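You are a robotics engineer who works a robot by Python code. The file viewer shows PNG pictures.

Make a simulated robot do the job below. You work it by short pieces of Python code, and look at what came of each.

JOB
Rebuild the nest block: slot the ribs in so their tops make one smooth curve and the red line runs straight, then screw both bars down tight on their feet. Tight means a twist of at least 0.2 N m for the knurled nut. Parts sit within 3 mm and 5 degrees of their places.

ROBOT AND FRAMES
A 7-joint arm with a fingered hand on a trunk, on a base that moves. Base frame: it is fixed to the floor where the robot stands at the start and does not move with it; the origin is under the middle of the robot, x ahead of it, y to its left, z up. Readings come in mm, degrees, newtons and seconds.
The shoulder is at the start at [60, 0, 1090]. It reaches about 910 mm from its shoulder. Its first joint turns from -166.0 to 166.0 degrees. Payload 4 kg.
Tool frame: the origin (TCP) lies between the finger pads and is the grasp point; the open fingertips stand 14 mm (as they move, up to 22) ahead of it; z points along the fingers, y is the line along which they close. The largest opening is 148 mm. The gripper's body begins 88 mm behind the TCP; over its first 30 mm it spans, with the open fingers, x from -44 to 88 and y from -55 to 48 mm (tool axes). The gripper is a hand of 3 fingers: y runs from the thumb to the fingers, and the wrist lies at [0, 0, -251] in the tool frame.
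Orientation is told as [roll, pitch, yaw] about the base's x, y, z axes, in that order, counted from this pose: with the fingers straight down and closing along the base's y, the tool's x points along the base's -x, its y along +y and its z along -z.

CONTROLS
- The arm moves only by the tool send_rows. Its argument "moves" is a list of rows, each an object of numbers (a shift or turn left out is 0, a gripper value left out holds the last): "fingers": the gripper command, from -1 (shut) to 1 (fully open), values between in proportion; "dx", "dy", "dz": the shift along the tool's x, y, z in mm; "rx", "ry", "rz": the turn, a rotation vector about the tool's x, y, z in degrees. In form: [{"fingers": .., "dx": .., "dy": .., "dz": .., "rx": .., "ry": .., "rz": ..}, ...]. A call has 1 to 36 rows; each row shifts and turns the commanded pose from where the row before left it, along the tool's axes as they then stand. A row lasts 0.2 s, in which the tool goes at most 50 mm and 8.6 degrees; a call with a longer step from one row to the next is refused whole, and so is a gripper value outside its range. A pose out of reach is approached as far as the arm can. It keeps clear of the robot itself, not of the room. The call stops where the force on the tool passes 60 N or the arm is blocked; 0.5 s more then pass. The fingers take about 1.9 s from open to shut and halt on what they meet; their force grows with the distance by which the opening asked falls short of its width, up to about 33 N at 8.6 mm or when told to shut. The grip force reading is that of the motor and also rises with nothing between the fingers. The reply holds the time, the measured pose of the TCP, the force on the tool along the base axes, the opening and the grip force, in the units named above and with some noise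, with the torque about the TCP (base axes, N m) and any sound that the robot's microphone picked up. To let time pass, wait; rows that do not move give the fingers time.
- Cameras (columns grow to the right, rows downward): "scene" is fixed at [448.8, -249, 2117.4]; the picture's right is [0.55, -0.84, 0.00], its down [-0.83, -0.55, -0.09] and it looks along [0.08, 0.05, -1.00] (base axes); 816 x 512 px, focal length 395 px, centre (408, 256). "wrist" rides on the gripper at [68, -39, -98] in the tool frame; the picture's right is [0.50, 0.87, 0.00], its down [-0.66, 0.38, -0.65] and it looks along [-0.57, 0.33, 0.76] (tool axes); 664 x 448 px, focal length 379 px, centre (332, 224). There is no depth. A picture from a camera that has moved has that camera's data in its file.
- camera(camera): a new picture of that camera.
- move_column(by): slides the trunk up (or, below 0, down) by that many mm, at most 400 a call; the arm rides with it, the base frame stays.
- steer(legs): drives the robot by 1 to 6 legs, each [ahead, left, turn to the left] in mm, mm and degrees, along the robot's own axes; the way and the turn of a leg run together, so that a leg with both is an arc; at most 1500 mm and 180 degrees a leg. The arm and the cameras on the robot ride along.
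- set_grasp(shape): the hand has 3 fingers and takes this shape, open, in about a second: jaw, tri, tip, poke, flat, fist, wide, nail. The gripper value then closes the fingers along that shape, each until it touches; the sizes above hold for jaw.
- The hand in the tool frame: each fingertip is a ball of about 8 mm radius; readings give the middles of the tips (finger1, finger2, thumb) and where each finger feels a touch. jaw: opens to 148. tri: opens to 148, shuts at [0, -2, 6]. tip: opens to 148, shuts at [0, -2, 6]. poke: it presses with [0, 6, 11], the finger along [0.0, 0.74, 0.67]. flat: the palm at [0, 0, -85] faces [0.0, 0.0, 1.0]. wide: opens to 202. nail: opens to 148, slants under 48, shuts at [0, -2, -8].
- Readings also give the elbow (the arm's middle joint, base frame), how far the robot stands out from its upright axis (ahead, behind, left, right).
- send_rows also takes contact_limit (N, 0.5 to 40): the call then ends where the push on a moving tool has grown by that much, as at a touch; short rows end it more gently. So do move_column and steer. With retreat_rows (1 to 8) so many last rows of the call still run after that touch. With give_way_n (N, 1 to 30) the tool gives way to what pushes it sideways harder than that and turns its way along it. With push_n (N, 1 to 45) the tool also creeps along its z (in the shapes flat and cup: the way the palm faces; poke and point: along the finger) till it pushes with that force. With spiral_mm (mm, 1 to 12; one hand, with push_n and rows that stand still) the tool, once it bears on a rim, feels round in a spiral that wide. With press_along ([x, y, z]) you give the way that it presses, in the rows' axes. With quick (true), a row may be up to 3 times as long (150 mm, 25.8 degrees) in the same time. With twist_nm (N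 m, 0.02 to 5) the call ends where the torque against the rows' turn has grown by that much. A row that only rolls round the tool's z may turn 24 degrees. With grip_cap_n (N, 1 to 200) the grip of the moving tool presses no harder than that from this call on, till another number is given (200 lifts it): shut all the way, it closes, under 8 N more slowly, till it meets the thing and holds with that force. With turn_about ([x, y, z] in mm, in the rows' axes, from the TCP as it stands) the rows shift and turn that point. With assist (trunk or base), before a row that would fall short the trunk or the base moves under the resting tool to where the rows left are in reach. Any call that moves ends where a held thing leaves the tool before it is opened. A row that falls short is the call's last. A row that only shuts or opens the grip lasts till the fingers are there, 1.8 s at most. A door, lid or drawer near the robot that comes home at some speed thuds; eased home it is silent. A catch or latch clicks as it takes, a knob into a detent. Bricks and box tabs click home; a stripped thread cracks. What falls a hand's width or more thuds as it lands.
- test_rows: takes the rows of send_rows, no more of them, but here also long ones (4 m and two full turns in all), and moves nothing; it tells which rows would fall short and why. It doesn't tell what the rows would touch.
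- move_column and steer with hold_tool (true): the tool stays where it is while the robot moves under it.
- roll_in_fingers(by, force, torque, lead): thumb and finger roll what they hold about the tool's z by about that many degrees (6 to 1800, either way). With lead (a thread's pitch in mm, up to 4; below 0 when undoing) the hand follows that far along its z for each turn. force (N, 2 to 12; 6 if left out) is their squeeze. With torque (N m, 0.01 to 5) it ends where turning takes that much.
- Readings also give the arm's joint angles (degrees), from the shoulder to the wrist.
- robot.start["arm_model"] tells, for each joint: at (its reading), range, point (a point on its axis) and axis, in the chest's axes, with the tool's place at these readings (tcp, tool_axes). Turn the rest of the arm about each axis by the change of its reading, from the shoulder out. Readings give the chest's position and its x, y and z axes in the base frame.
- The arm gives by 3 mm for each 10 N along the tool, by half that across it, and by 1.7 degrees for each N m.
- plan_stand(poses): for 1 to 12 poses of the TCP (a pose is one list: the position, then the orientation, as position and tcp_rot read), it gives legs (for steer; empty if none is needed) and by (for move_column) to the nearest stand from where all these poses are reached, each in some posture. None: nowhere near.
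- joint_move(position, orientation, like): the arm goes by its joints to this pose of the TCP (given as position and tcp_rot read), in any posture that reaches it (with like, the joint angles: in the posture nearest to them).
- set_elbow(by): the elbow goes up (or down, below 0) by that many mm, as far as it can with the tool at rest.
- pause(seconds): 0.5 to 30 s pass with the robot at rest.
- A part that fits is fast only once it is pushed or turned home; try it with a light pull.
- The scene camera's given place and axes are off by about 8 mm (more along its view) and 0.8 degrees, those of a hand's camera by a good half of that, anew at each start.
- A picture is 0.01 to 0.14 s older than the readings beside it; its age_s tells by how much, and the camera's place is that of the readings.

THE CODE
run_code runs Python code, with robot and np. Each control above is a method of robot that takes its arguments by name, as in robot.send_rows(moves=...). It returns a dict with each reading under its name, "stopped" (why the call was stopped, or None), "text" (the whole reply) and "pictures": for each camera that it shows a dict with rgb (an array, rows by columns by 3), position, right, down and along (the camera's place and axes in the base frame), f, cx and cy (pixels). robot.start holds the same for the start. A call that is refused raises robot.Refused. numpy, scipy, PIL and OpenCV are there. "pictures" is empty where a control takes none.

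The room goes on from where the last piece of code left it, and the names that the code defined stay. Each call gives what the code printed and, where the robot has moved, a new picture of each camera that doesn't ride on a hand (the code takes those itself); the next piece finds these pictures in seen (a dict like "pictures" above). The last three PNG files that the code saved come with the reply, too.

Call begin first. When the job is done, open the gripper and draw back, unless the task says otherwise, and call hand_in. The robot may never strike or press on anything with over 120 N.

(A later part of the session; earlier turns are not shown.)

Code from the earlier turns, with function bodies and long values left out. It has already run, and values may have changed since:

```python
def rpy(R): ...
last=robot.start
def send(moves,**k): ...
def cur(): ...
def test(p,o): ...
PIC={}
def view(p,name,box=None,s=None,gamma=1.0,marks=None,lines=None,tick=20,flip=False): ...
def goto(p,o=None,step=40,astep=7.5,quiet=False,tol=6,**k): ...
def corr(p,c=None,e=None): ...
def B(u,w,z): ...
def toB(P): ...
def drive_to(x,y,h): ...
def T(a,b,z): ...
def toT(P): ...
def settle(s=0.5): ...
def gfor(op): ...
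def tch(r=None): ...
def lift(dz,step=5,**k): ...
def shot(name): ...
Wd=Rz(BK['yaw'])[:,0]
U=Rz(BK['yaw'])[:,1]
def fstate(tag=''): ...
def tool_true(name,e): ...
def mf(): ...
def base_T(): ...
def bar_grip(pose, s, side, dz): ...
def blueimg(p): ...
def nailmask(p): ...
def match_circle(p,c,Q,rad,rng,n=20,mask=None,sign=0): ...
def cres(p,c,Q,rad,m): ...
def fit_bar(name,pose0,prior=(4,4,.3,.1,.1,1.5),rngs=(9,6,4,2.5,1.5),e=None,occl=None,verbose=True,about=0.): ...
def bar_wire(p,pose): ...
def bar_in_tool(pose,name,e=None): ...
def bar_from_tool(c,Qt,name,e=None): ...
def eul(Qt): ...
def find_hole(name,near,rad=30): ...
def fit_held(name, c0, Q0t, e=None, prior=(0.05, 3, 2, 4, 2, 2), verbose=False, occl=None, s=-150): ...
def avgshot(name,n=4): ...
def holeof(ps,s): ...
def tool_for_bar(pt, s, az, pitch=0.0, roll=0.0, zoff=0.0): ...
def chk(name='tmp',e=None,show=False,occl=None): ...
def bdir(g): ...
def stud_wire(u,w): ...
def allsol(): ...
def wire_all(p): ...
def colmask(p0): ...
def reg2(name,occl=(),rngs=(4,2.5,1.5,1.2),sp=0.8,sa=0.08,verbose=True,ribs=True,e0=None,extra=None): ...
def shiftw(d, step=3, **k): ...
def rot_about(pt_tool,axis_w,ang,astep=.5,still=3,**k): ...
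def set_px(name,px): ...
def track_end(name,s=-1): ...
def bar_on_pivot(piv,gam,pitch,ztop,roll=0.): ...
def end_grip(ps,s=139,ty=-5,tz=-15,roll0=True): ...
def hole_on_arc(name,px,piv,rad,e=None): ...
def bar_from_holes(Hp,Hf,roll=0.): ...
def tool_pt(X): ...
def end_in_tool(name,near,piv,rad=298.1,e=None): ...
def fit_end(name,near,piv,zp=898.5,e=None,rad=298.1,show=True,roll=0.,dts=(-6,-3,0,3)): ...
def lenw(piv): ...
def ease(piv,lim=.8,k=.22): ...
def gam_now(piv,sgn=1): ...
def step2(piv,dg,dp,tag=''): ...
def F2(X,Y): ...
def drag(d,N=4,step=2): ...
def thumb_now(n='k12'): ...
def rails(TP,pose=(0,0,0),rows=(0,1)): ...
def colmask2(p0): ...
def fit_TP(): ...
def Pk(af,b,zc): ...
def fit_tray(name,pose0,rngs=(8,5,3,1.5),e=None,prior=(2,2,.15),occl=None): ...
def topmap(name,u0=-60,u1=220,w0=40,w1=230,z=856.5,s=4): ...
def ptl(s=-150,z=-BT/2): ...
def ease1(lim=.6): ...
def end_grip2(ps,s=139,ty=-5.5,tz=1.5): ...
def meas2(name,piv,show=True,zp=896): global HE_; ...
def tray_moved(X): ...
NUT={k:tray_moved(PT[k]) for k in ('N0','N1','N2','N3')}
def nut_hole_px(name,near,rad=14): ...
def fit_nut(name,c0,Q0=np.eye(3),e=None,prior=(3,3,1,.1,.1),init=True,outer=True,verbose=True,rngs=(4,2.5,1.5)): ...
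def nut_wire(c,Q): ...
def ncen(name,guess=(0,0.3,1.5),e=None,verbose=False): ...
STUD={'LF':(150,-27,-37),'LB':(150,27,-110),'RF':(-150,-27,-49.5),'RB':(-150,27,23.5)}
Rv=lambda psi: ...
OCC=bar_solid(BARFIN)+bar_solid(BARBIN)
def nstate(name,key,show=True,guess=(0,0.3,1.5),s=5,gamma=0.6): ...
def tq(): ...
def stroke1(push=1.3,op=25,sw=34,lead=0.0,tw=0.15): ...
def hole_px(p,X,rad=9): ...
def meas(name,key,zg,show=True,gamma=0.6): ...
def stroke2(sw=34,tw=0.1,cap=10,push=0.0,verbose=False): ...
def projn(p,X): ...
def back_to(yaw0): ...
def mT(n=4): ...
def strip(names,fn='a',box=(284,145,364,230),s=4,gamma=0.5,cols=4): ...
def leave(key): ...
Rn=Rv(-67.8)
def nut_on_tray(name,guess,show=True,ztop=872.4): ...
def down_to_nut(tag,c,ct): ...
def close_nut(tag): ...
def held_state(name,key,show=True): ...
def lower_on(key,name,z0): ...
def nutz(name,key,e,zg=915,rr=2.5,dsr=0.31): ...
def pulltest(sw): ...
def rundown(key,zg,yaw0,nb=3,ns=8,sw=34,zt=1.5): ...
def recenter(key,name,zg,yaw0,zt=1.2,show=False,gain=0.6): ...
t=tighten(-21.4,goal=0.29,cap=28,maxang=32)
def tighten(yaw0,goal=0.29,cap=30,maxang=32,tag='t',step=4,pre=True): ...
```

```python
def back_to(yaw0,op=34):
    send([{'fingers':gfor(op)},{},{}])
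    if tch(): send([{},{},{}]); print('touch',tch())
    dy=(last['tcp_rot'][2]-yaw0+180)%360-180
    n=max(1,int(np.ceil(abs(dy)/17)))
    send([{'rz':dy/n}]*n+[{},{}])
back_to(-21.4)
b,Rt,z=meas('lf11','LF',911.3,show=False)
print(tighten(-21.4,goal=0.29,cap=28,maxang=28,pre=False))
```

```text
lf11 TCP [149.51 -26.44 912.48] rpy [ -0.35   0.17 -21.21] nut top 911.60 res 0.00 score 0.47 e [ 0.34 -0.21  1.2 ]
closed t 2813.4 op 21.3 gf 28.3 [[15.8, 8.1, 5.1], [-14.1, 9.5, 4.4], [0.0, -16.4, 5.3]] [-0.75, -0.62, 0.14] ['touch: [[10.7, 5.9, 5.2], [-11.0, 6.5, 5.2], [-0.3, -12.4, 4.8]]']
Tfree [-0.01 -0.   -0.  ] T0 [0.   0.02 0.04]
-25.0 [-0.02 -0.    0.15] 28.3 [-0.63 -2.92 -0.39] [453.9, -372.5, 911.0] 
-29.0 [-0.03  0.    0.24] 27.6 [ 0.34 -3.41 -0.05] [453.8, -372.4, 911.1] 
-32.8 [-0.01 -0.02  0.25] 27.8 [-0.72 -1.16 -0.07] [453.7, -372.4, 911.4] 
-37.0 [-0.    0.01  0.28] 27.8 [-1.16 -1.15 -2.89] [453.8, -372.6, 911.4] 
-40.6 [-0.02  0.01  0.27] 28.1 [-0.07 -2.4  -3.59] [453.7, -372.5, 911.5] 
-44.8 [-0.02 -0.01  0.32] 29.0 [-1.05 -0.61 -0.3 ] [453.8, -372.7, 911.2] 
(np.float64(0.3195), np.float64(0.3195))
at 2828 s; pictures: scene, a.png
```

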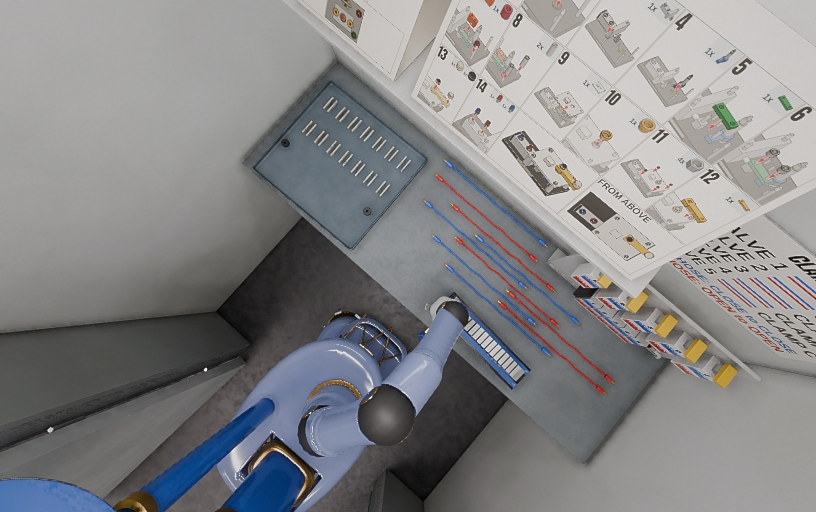

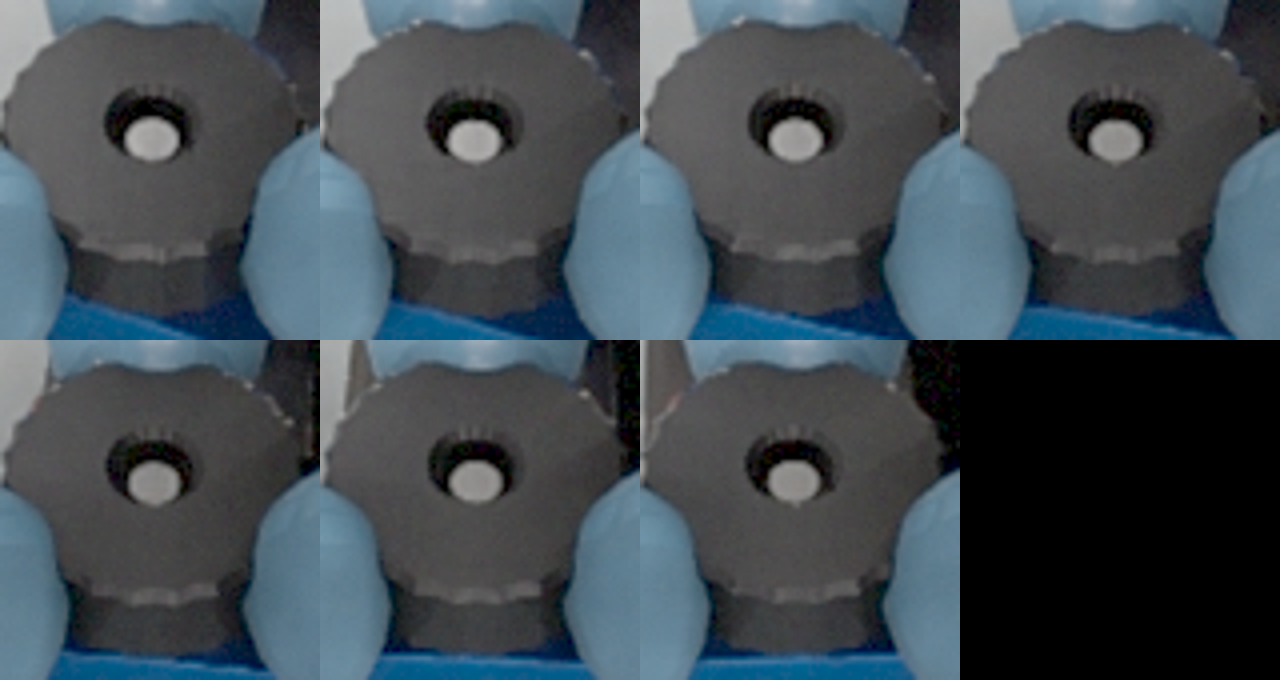

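```python
def leave(key,op=34):
    u,w,psi=STUD[key]
    send([{'fingers':gfor(op)},{},{},{},{}]); fstate('open')
    if tch(): settle(0.8); fstate('open2')
    assert not tch()
    dy=(last['tcp_rot'][2]-psi+180)%360-180
    send([{'rz':dy/2}]*2+[{},{}])
    send([{'dz':-5}]*4+[{'dz':-10}]*2,contact_limit=5); print(last['stopped'])
    assert not last['stopped']
    send([{'dz':-20}]*4+[{}])
leave('LF')
shot('lfdone'); view(PIC['lfdone'],'b',box=(0,0,664,448),s=2,flip=True)
send([{'fingers':gfor(40)},{}],grip_cap_n=6)
goto(np.array([*NUT['N0'][:2],1030]),Rn)
goto(np.array([*NUT['N0'][:2],915]),Rn,step=25); settle(0.6)
c,ct=nut_on_tray('n0a',NUT['N0'])
```

```text
open t 2830.7 op 35.3 gf 0.0 [[22.2, 12.1, 6.2], [-22.3, 11.6, 5.8], [-0.2, -24.6, 6.4]] [-0.1, 0.11, -1.07] ['touch: [-, [-35.7, 20.9, 1.5], -]']
open2 t 2831.5 op 35.3 gf 0.1 [[22.2, 12.1, 6.2], [-22.3, 11.6, 5.8], [-0.2, -24.6, 6.4]] [-0.32, -0.18, 0.2] []
None
t 2839.1 pos [592.3, -2.1, 1031.2] rot [-0.3, 0.0, -68.0] F [0.3, 0.1, 0.2] T [0.02, -0.02, 0.03] open 40.9 gf 0.0 stop None
t 2840.6 pos [586.2, -4.9, 913.4] rot [0.0, 0.0, -67.8] F [-0.2, 0.6, 0.6] T [0.02, -0.02, -0.02] open 40.9 gf 0.1 stop None
n0a nut [591.08  -4.02 872.4 ] tool [-1.69  3.09 40.55] score 0.81 TCP [587.64  -3.59 912.95]
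at 2841 s; pictures: scene, b.png, a.png
```

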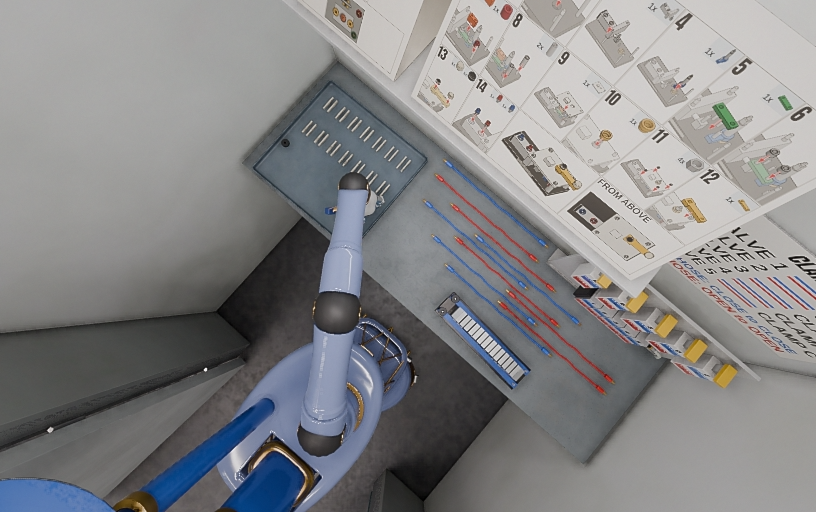

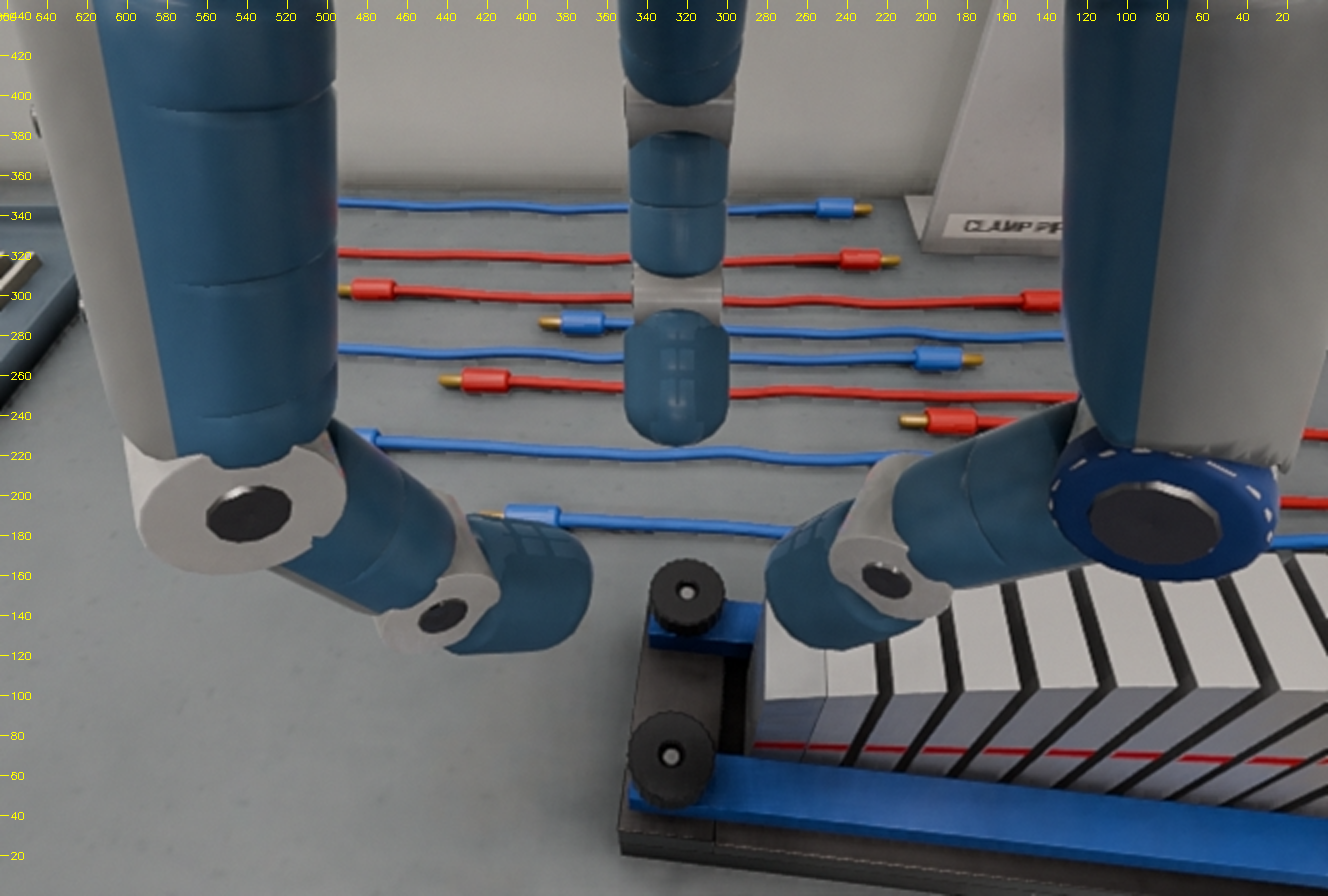

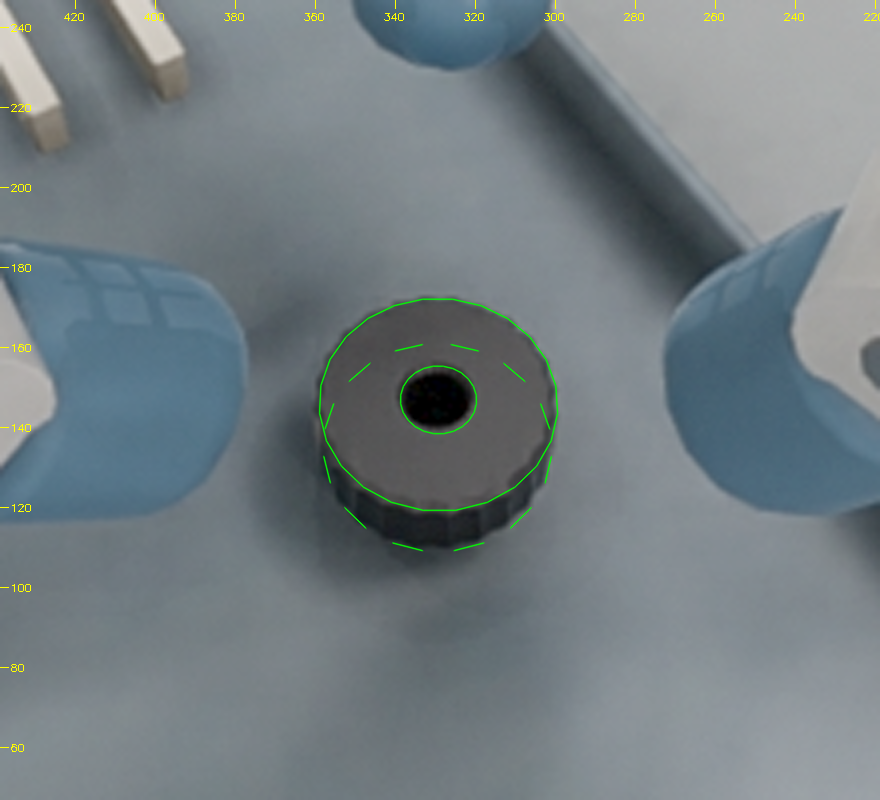

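```python
def down_to_nut(tag,c,ct):
    n=4; d=ct-np.array([0,0.3,14])
    send([{'dx':d[0]/n*0.8,'dy':d[1]/n*0.8,'dz':d[2]/n}]*n+[{},{},{}])
    c,ct=nut_on_tray(tag+'b',c,show=False)
    d=ct-np.array([0,0.3,1.5]); n=5
    send([{'dx':d[0]*0.6,'dy':d[1]*0.6}]+[{'dz':d[2]/n*0.93}]*n+[{},{},{}],contact_limit=2.5); print(last['stopped'],mf(),tch())
    for k in range(3):
        c,ct=nut_on_tray(tag+'c',c,show=False)
        d=ct-np.array([0,0.2,0.4])
        if np.linalg.norm(d)<1.3: break
        send([{'dx':d[0]*0.6,'dy':d[1]*0.6,'dz':d[2]*0.6},{},{},{}])
    return c,ct
c,ct=down_to_nut('n0',c,ct)
def close_nut(tag):
    send([{'fingers':gfor(32)},{}],grip_cap_n=6); fstate('32')
    send([{'fingers':-1},{},{},{}],grip_cap_n=6); fstate('shut')
    shot(tag); strip(['n1g',tag],cols=2,s=6,box=(274,135,374,245))
close_nut('n0d')
```

```text
n0b nut [590.44  -4.72 872.4 ] tool [-0.39  0.79 14.01] score 0.78 TCP [589.59  -4.67 886.41]
None [ 0.16 -0.14 -0.44] []
n0c nut [588.93  -4.22 872.4 ] tool [0.72 0.12 1.65] score 0.76 TCP [589.09  -4.93 874.05]
n0c nut [591.05  -4.49 872.4 ] tool [ 0.6  -1.23  0.24] score 0.75 TCP [592.42  -4.59 872.64]
n0c nut [591.3   -4.59 872.4 ] tool [-1.65  0.6   3.08] score 0.76 TCP [590.13  -3.29 875.48]
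32 t 2848.5 op 32.9 gf 0.1 [[20.0, 11.4, 4.8], [-18.0, 10.7, 4.9], [-0.4, -24.4, 4.7]] [0.08, 0.14, 0.02] []
shut t 2850.1 op 23.7 gf 5.3 [[15.1, 9.1, 5.0], [-15.9, 9.4, 5.1], [0.6, -17.6, 5.2]] [0.05, 0.06, 0.04] ['touch: [[10.9, 7.7, 4.0], [-11.7, 5.7, 4.9], [-0.3, -12.3, 6.2]]']
at 2850 s; pictures: scene, a.png
```

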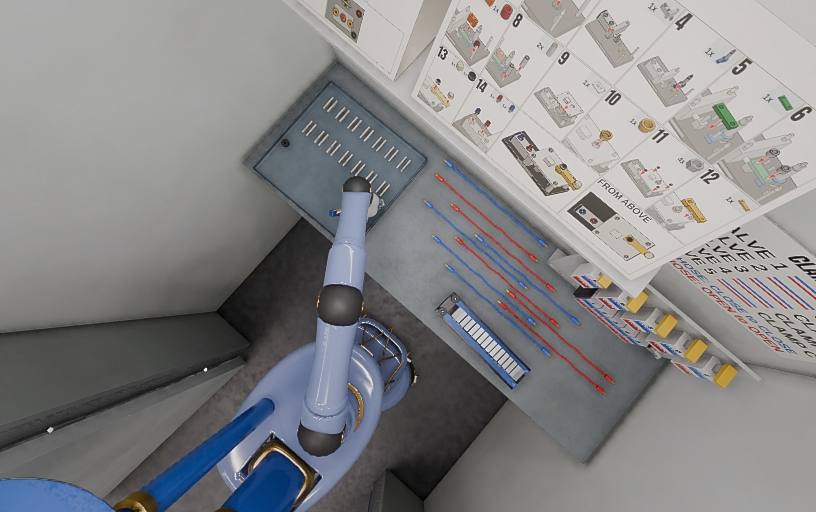

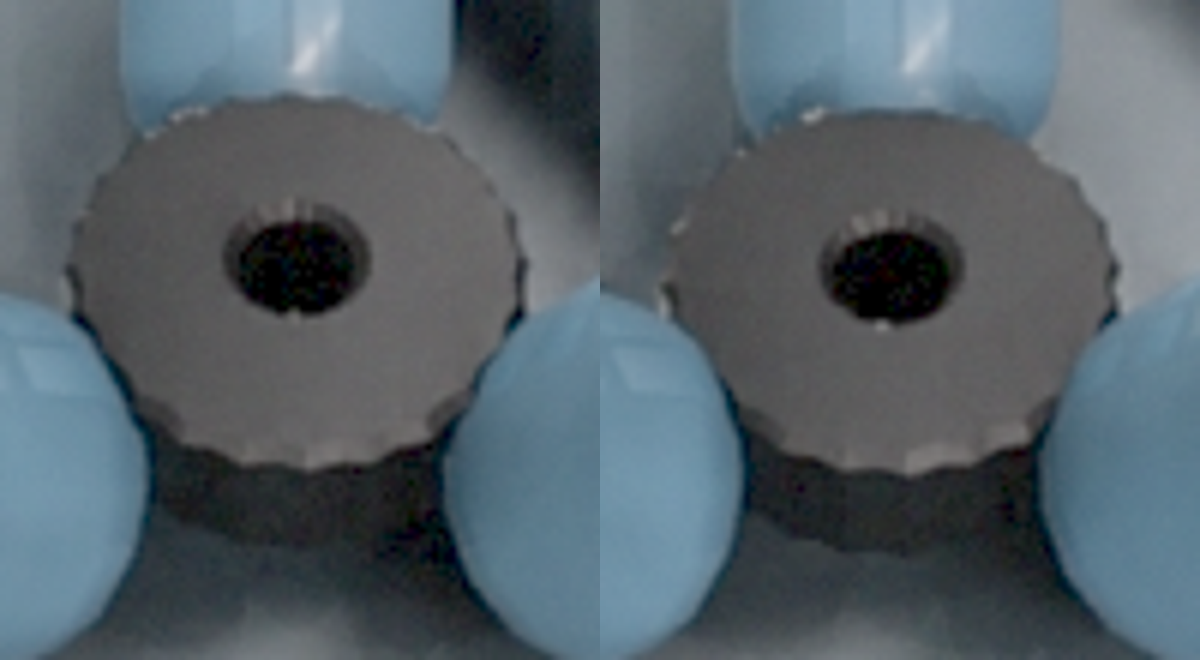

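```python
send([{'fingers':gfor(36)},{},{},{}]); fstate('open')
send([{'dz':0.4},{},{}])
close_nut('n0e')
```

```text
open t 2851.9 op 36.2 gf 0.1 [[22.0, 12.7, 5.6], [-23.1, 13.1, 6.5], [-0.1, -25.9, 6.5]] [0.04, 0.16, 0.14] []
32 t 2853.5 op 32.1 gf 0.0 [[19.7, 11.5, 4.9], [-20.5, 12.5, 6.2], [0.5, -24.4, 6.6]] [0.05, 0.31, 0.19] []
shut t 2855.0 op 23.5 gf 5.4 [[15.3, 8.4, 4.7], [-16.2, 9.9, 5.0], [-0.6, -17.7, 5.7]] [-0.01, -0.19, 0.12] ['touch: [[11.5, 6.1, 4.4], [-10.4, 5.9, 5.2], [-0.1, -11.6, 5.0]]']
at 2855 s; pictures: scene, a.png
```

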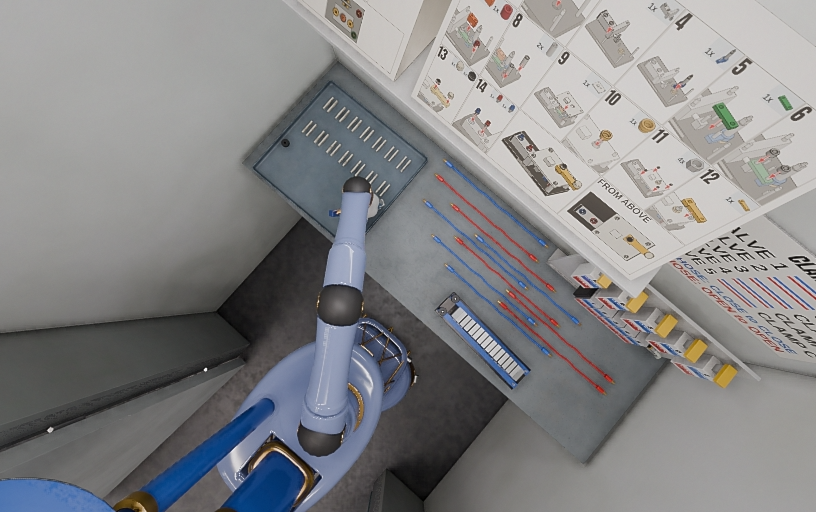

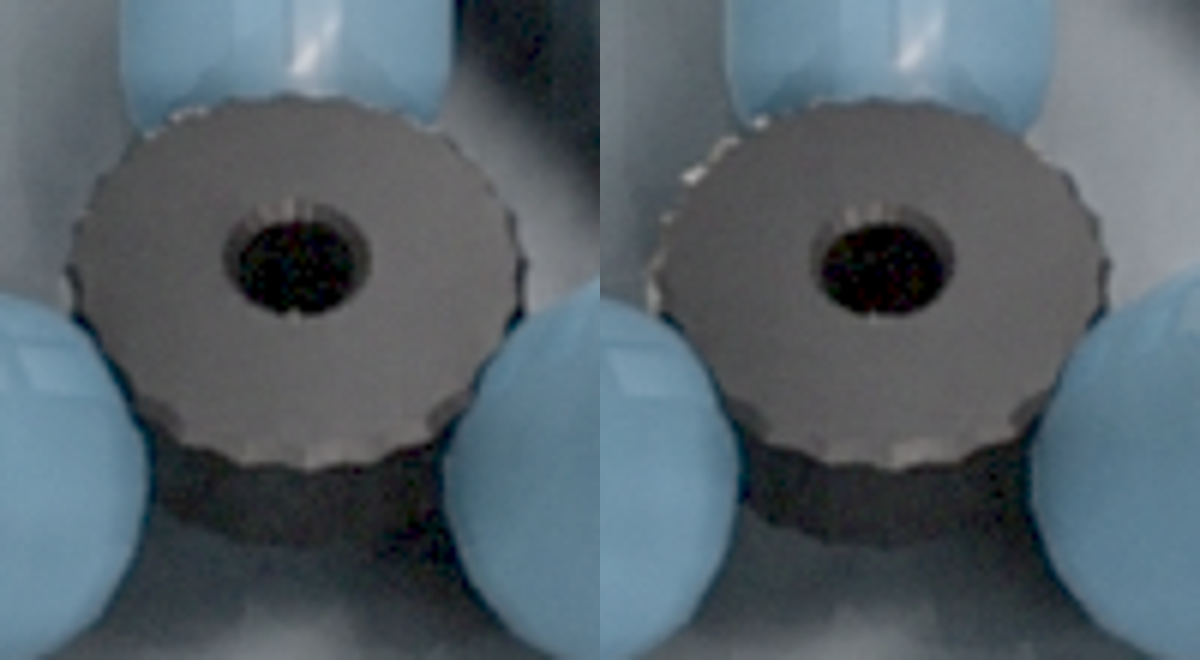

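```python
lift(20,5); fstate('up20')
P,R=cur(); goto(np.array([P[0],P[1],1045]),R,step=25)
goto(T(490,-250,1050),Rv(-20))
drive_to(*T(40,-520,0)[:2],-7.8)
print(base_T(),cur()[0],toB(cur()[0])); fstate()
print(test(B(-150,27,912),Rv(39.5)))
```

```text
up20 t 2856.2 op 23.5 gf 5.6 [[15.3, 8.4, 4.7], [-16.2, 9.9, 5.0], [-0.6, -17.7, 5.7]] None ['touch: [[10.6, 7.2, 5.0], [-10.6, 5.5, 5.2], [0.7, -12.2, 4.5]]']
t 2858.0 pos [592.5, -6.5, 1042.3] rot [0.2, 0.1, -67.8] F [0.7, -0.8, 0.6] T [0.01, 0.01, 0.01] open 23.5 gf 6.0 stop None
t 2860.3 pos [452.0, -316.7, 1056.9] rot [-0.1, 0.0, -20.0] F [-0.1, -0.6, 0.0] T [0.0, 0.0, -0.02] open 23.0 gf 5.9 stop None
base [-35.1, -520.0, -7.1] None  tcp [416.1, -586.8, 1056.3]
[  35.8  -519.95    0.  ] [ 416.1 -586.8 1056.3] [ -68.97  -15.1  1056.3 ]
 t 2862.6 op 23.0 gf 5.8 [[15.3, 8.4, 4.7], [-16.2, 9.9, 5.0], [-0.6, -17.7, 5.7]] None ['touch: [[11.2, 6.9, 5.0], [-11.1, 6.6, 4.8], [-0.5, -11.6, 5.3]]']
every row is in reach
fingertips at the last pose, as now bent (base frame): [[422.0, -679.0, 907.0], [446.0, -658.0, 907.0], [451.0, -689.0, 907.0]]
at 2863 s; pictures: scene
```

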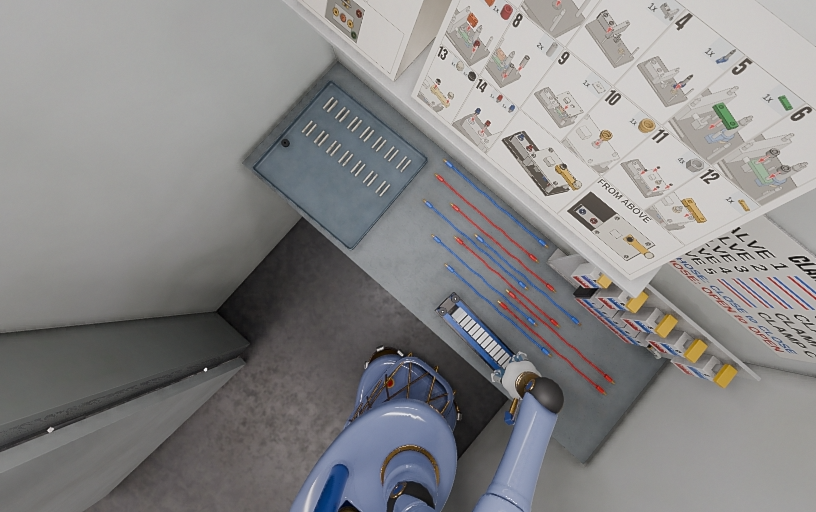

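```python
print(last['joint angles'],last['elbow'],toT(np.array(last['elbow'])),last['stands out'])
goto(B(-150,27,1050),Rv(23.5))
print(last['joint angles'],toT(np.array(last['elbow'])),last['stands out'],last["joints allow a turn about the tool's z of"])
goto(B(-150,27,1002),Rv(23.5),step=15); settle(0.6)
shot('rb0')
e,m=reg2('rb0',occl=OCC,rngs=(7,4,2.5,1.5,1.2))
b=toB(tool_true('rb0',e)[0]); print(e,b)
pc=corr(PIC['rb0'],None,e)
view(pc,'a',box=(0,0,664,448),s=2,flip=True,lines=wire_all(pc)+stud_wire(-150,27)+stud_wire(-150,-27))
```

```text
[15.8, 12.7, 16.3, 112.6, -4.6, 55.3, -74.9] [133.8, -559.4, 1459.9] [ 208.48 -536.07 1459.9 ] [514.0, 329.0, 308.0, 309.0]
t 2864.4 pos [438.4, -677.2, 1048.6] rot [-0.4, 0.0, 23.9] F [1.1, -0.2, -0.3] T [0.03, 0.01, 0.01] open 23.0 gf 6.0 stop None
[28.6, 20.1, 19.3, 104.1, -8.0, 56.8, -127.0] [ 235.8  -575.62 1443.7 ] [534.0, 329.0, 308.0, 308.0] [360.0, -50.0]
t 2865.6 pos [440.2, -673.1, 1001.7] rot [0.2, 0.0, 23.2] F [0.5, 0.1, 0.5] T [0.01, 0.02, 0.01] open 22.9 gf 5.9 stop None
reg 116 375 med 0.19 [-0.16  0.53  1.07  0.05 -0.    0.06] sd [0.31 0.25 0.23 0.06 0.07 0.06]
[-0.16  0.53  1.07  0.05 -0.    0.06] [-147.1    27.65 1002.99]
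at 2866 s; pictures: scene, a.png
```

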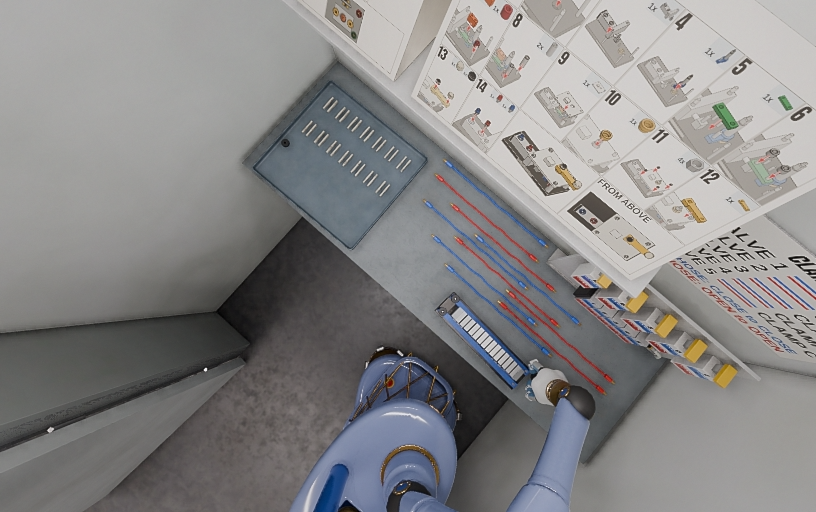

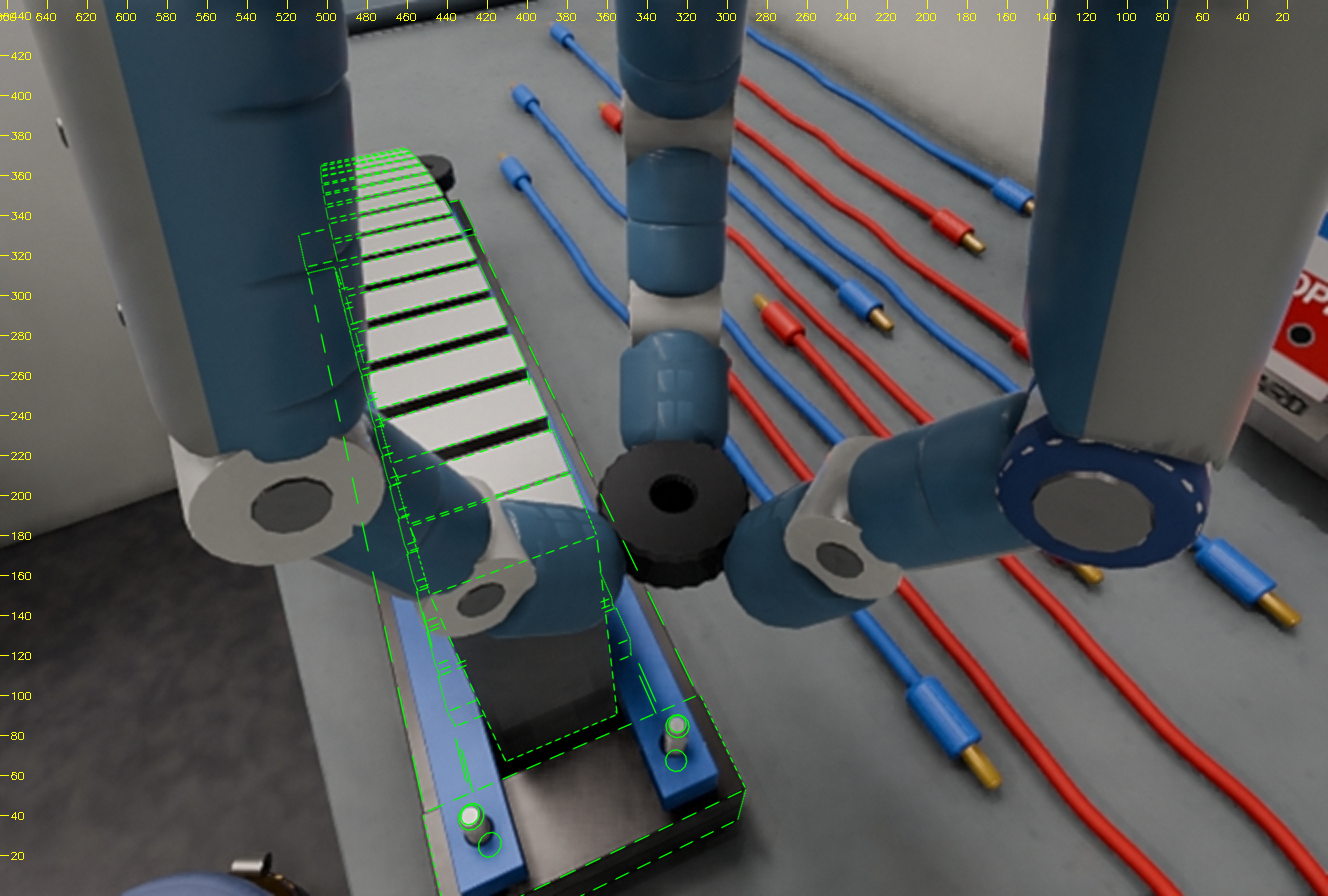

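```python
shiftw((-150-b[0])*0.8*U+(27-b[1])*0.8*Wd+np.array([0,0,-8]),step=4)
send([{'dz':5}]*6+[{},{}],contact_limit=3); print(last['stopped'])
b,Rt=held_state('rb1','RB',show=False)
assert not last['stopped']
shiftw((-150-b[0])*0.7*U+(27-b[1])*0.7*Wd+np.array([0,0,-4]),step=4)
n=5; send([{'dz':(b[2]-4-935)/n}]*n+[{},{},{}],contact_limit=3); print(last['stopped'])
b,Rt=held_state('rb2','RB'); fstate()
view(PIC['rb2'],'b',box=(0,0,664,448),s=2,flip=True)
```

```text
None
reg 173 300 med 0.17 [ 0.26  0.15 -0.24  0.06  0.02  0.02] sd [0.23 0.19 0.14 0.06 0.06 0.07]
rb1 TCP [-148.52   28.96  966.52] rpy [ 0.26 -0.16 23.22] hole px [326.91 201.17] 0.81
None
reg 145 106 med 0.18 [ 0.04  0.21  0.72  0.1   0.01 -0.  ] sd [0.19 0.2  0.13 0.07 0.06 0.07]
rb2 TCP [-149.83   26.95  934.06] rpy [ 0.18 -0.02 23.28] hole px [326.3  199.59] 0.83
 t 2872.4 op 22.5 gf 6.0 [[16.2, 9.0, 5.2], [-16.2, 9.9, 5.0], [-0.6, -17.7, 5.7]] [0.22, -0.38, -0.02] ['touch: [[10.7, 6.5, 5.6], [-11.1, 6.2, 5.4], [-0.2, -12.7, 5.0]]']
at 2872 s; pictures: scene, a.png, b.png
```

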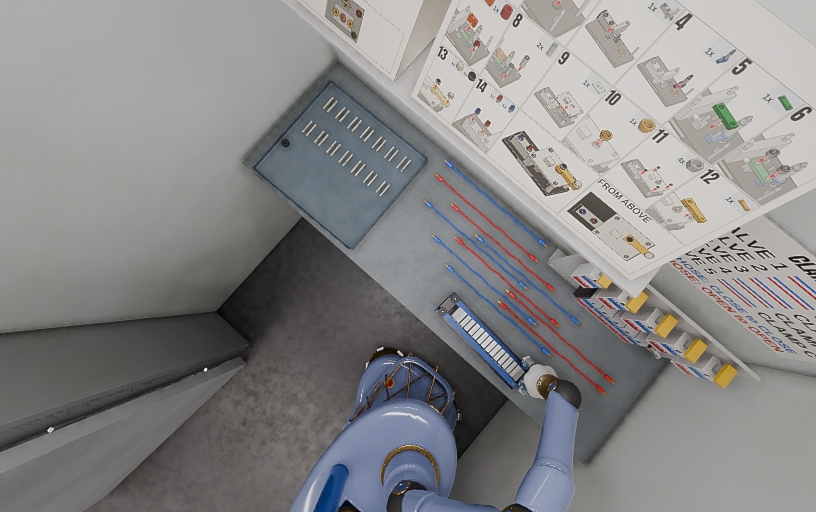

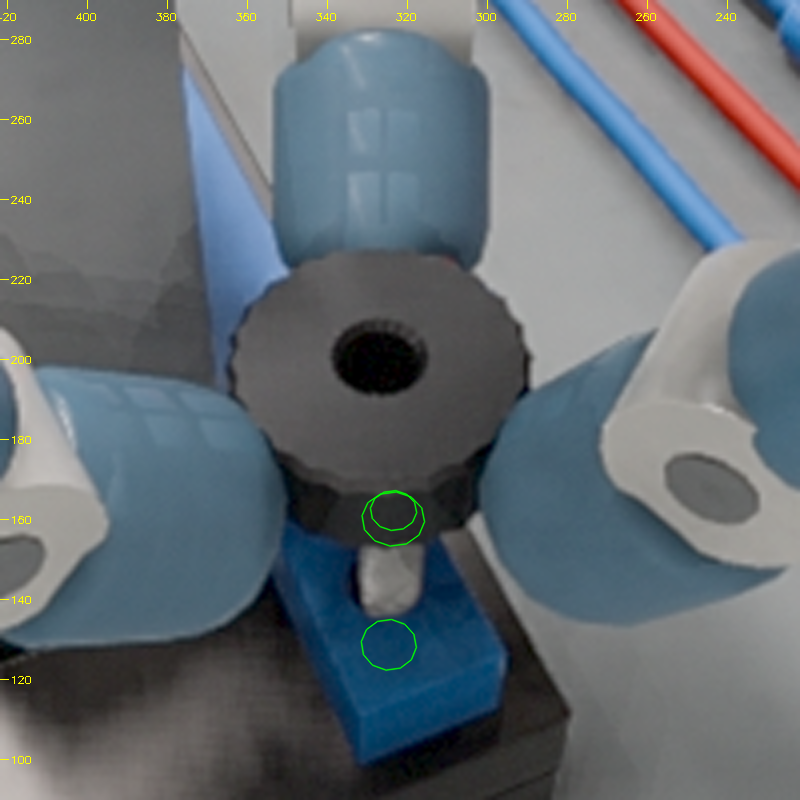

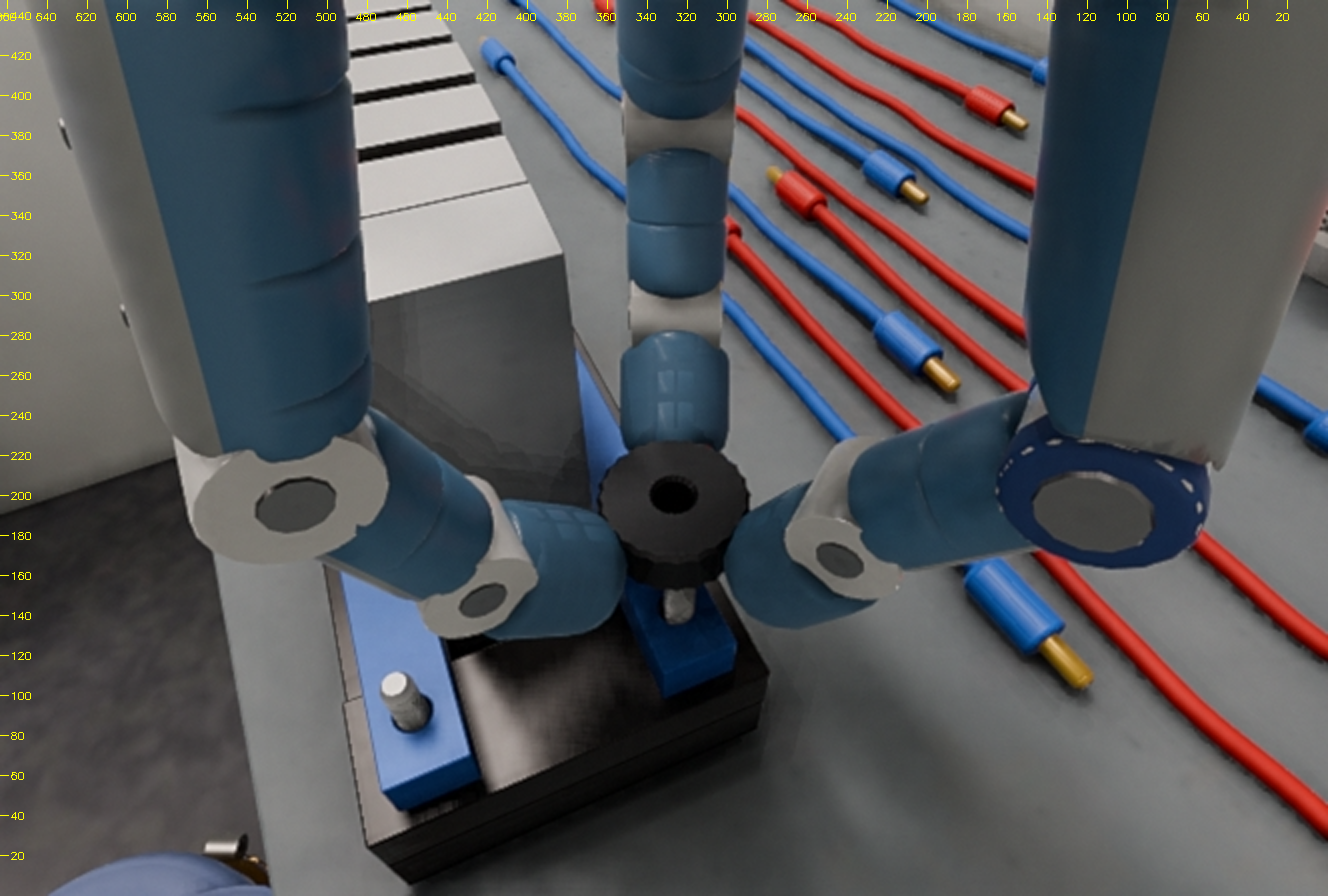

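```python
send([{'dx':-0.3,'dy':-0.55,'dz':1},{},{}])
b,Rt=lower_on('RB','rb3',b[2]-1); fstate()
```

```text
0 [437.7, -675.8, 926.0] [-0.4  -0.13 -0.14] None 23.5
1 [436.8, -675.1, 926.0] [ 0.31 -0.41  1.08] None 23.5
2 [436.9, -675.2, 925.5] [ 0.46 -0.53  2.11] None 23.6
reg 137 64 med 0.21 [ 1.36  0.21 -0.29  0.08  0.02 -0.04] sd [0.19 0.2  0.12 0.07 0.06 0.07]
rb3 TCP [-150.1    25.99  925.27] rpy [ 0.18 -0.12 23.25] hole px [325.91 200.79] 0.84
 t 2877.5 op 23.6 gf 6.4 [[16.2, 9.0, 5.2], [-16.2, 9.9, 5.0], [0.5, -18.9, 5.8]] [0.46, -0.53, 2.11] ['touch: [[11.3, 6.6, 5.0], [-11.0, 6.2, 4.9], [0.5, -11.4, 6.1]]']
at 2878 s; pictures: scene, a.png
```

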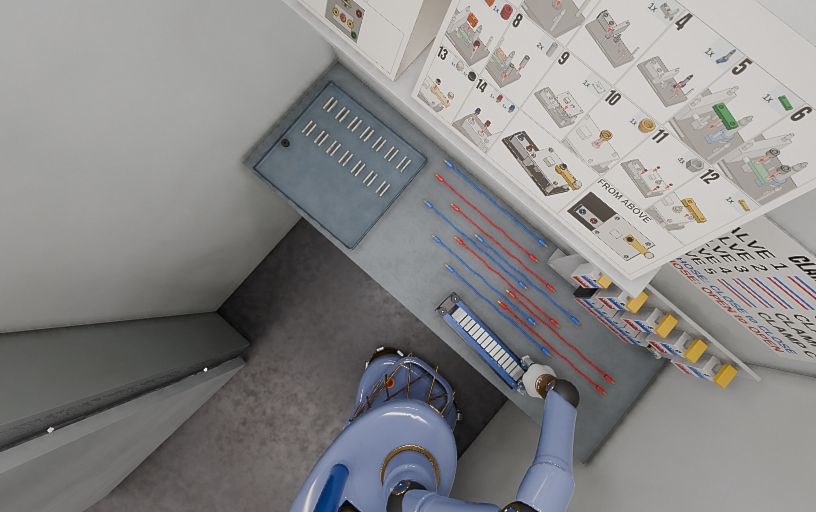

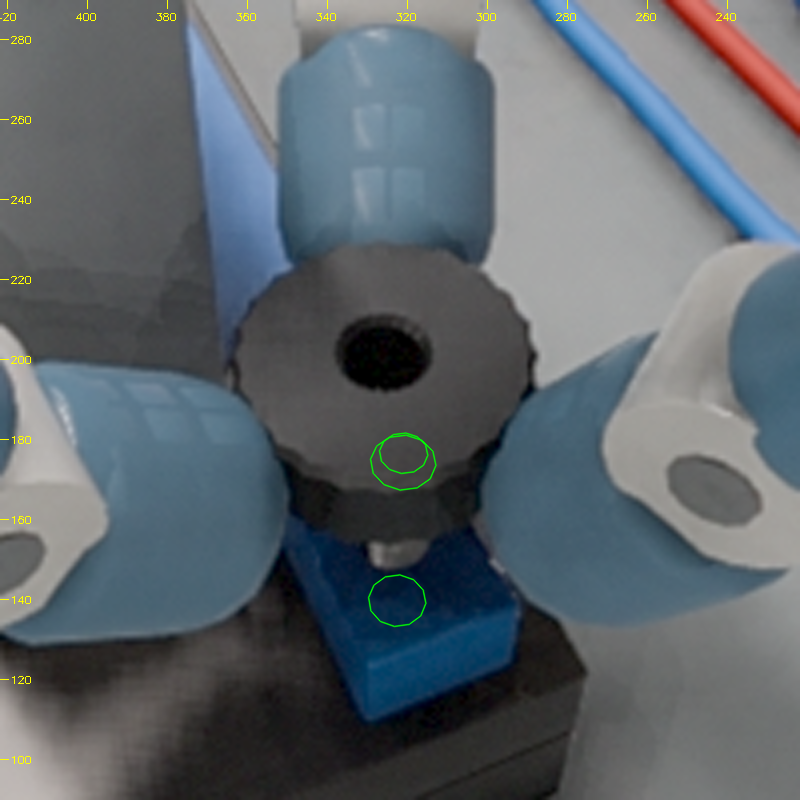

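```python
send([{'dz':-2.5},{},{}])
send([{'dx':-0.6,'dy':-1.05},{},{},{}])
b,Rt=held_state('rb4','RB')
fstate()
```

```text
reg 135 67 med 0.19 [ 0.71 -0.57 -0.57  0.04 -0.   -0.01] sd [0.19 0.2  0.12 0.07 0.06 0.07]
rb4 TCP [-150.43   26.75  926.94] rpy [ 0.22 -0.05 23.21] hole px [325.9  200.19] 0.84
 t 2879.4 op 23.1 gf 6.2 [[16.2, 9.0, 5.2], [-16.2, 9.9, 5.0], [0.5, -18.9, 5.8]] [-0.13, -0.09, -0.03] ['touch: [[10.9, 6.4, 5.0], [-11.2, 5.9, 5.5], [0.5, -12.0, 4.8]]']
at 2879 s; pictures: scene, a.png
```

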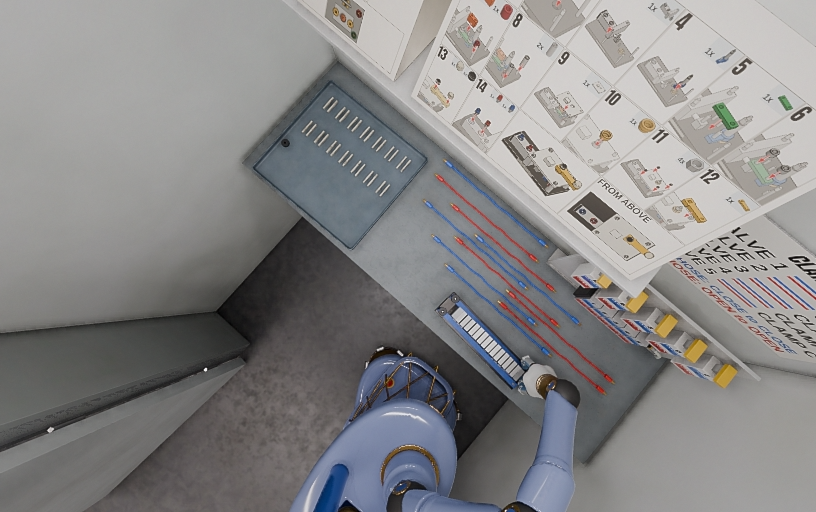

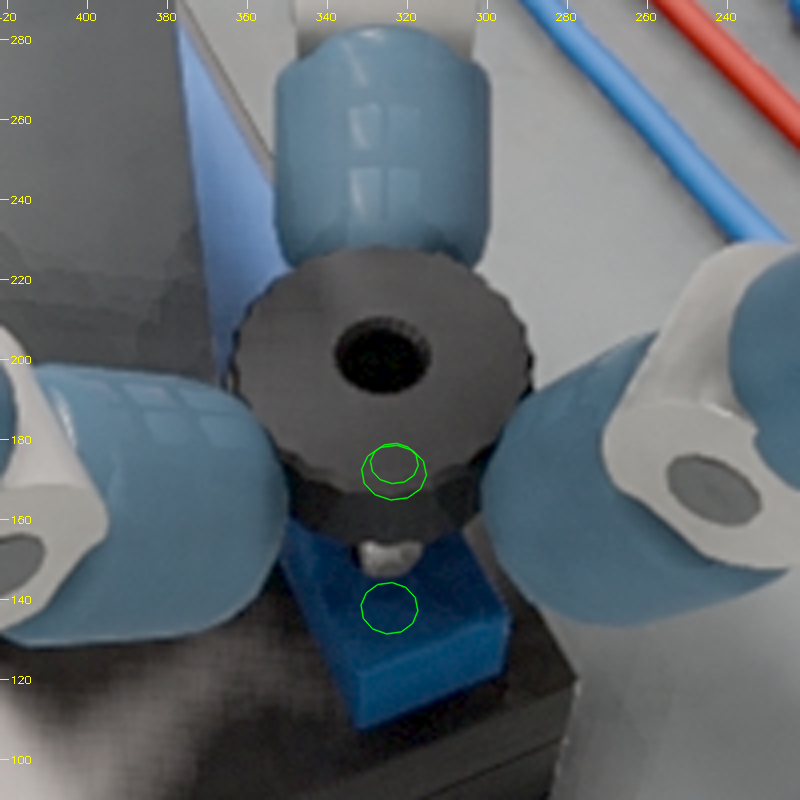

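```python
send([{'dx':-0.4,'dy':-0.7},{},{},{}])
b,Rt=lower_on('RB','rb5',926); fstate()
```

```text
0 [439.3, -676.2, 925.0] [-0.08  0.18 -0.42] None 23.0
1 [440.3, -675.9, 925.0] [-0.03 -0.1   0.29] None 23.0
2 [437.8, -675.9, 924.1] [ 0.27  0.18 -0.21] None 23.0
3 [438.4, -677.4, 922.6] [-1.07 -0.12  0.12] None 23.0
4 [438.9, -676.5, 920.4] [-0.52 -0.03 -0.12] None 21.9
5 [438.5, -676.9, 920.5] [ 0.06  0.29 -0.15] None 22.3
6 [439.4, -677.0, 918.7] [0.03 0.03 0.16] None 23.1
7 [437.8, -676.7, 919.6] [ 0.36 -0.26 -0.69] None 22.8
8 [438.0, -676.7, 917.0] [ 0.34 -0.38 -0.08] None 23.4
9 [439.3, -676.7, 915.3] [ 0.34 -0.92 -0.1 ] None 23.4
10 [439.3, -676.8, 915.2] [-0.23 -0.55  0.35] None 23.4
11 [439.4, -676.8, 914.8] [ 0.29 -0.16  2.48] None 23.6
reg 131 21 med 0.26 [ 0.04 -0.02  0.95 -0.   -0.11  0.05] sd [0.19 0.19 0.12 0.07 0.06 0.07]
rb5 TCP [-150.71   28.56  915.11] rpy [ 0.08 -0.17 23.22] hole px [327.7  201.58] 0.77
 t 2892.8 op 23.6 gf 6.1 [[15.5, 9.2, 4.8], [-15.9, 8.9, 5.3], [-0.3, -18.2, 5.4]] [0.29, -0.16, 2.48] ['touch: [[11.7, 6.0, 4.5], [-10.8, 6.7, 4.7], [-0.1, -12.3, 4.7]]']
at 2893 s; pictures: scene, a.png
```

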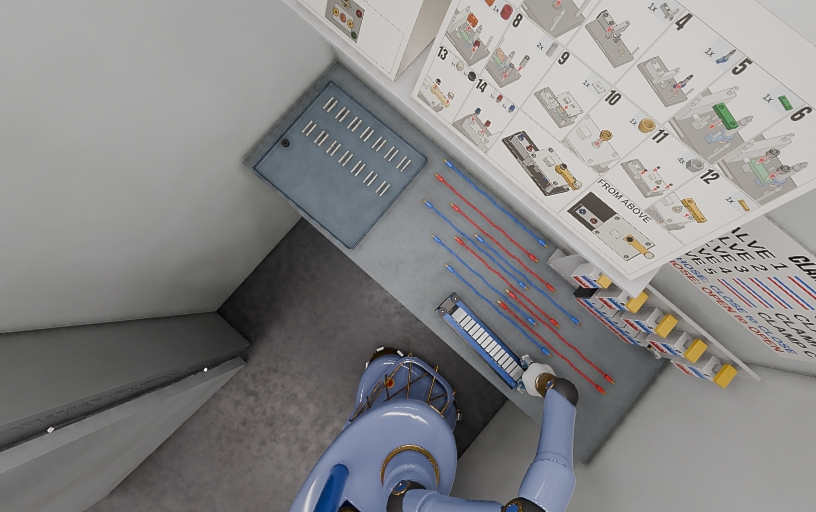

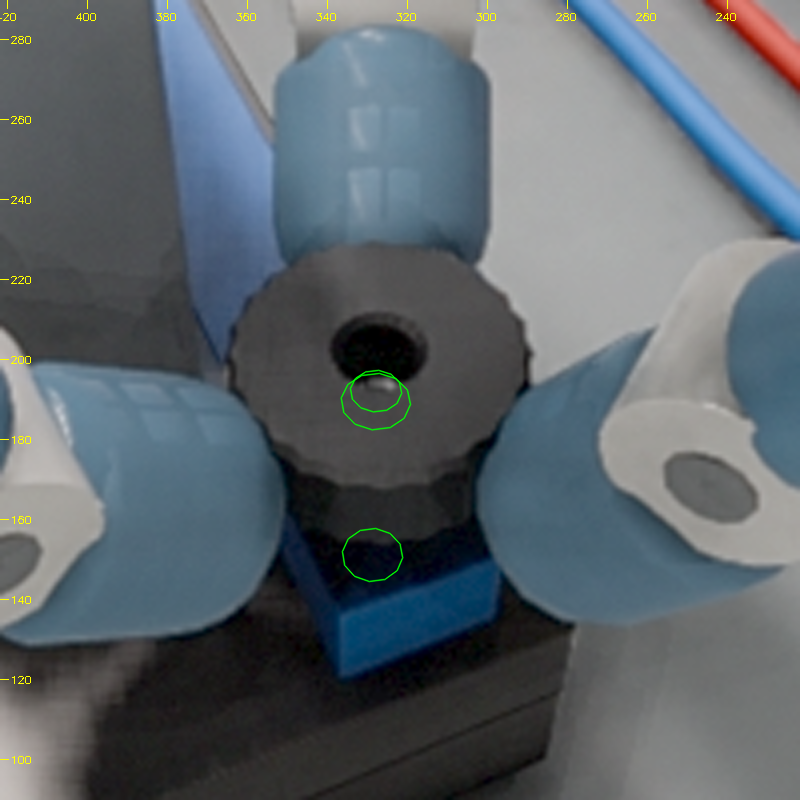

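```python
r=send([{'rz':3.5}]*4+[{},{},{}],push_n=3,twist_nm=0.12)
print(last['stopped'],last['tcp_rot'],tq()); fstate()
shot('rb6'); view(PIC['rb6'],'b',box=(0,0,664,448),s=2,flip=True,gamma=0.7)
send([{'fingers':gfor(35)},{},{},{}],grip_cap_n=10); fstate('open')
send([{'dz':-2.8},{},{}]); fstate()
r=send([{'rz':-4}]*7+[{},{},{}],contact_limit=2.5)
print(last['stopped'],last['tcp_rot']); fstate()
b,Rt,z=meas('rb7','RB',916,show=False)
view(PIC['rb7'],'a',box=(0,0,664,448),s=2,flip=True,gamma=0.7)
```

```text
None [0.5, 0.0, 9.1] [0.0, 0.04, 0.01]
 t 2894.5 op 23.7 gf 5.5 [[16.1, 8.7, 4.2], [-15.3, 10.1, 4.8], [-0.3, -18.2, 5.4]] [-0.42, -0.68, 3.21] ['touch: [[11.2, 6.8, 5.1], [-10.3, 5.7, 6.3], [0.0, -11.4, 4.8]]']
open t 2896.3 op 36.3 gf 0.1 [[22.8, 12.6, 5.1], [-22.2, 13.3, 5.2], [0.1, -25.0, 5.6]] [-0.12, -0.18, 1.02] []
 t 2897.0 op 36.3 gf 0.2 [[22.8, 12.6, 5.1], [-22.2, 13.3, 5.2], [0.1, -25.0, 5.6]] [-0.28, -0.25, -0.43] []
None [0.4, 0.1, 36.9]
 t 2899.2 op 36.3 gf 0.0 [[22.8, 12.6, 5.1], [-22.2, 13.3, 5.2], [0.1, -25.0, 5.6]] [0.2, -0.08, 0.15] []
rb7 TCP [-149.95   29.66  917.18] rpy [ 0.45  0.14 36.96] nut top 916.20 res -0.30 score 0.35 e [-0.17 -0.67 -0.26]
at 2899 s; pictures: scene, b.png, a.png
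```

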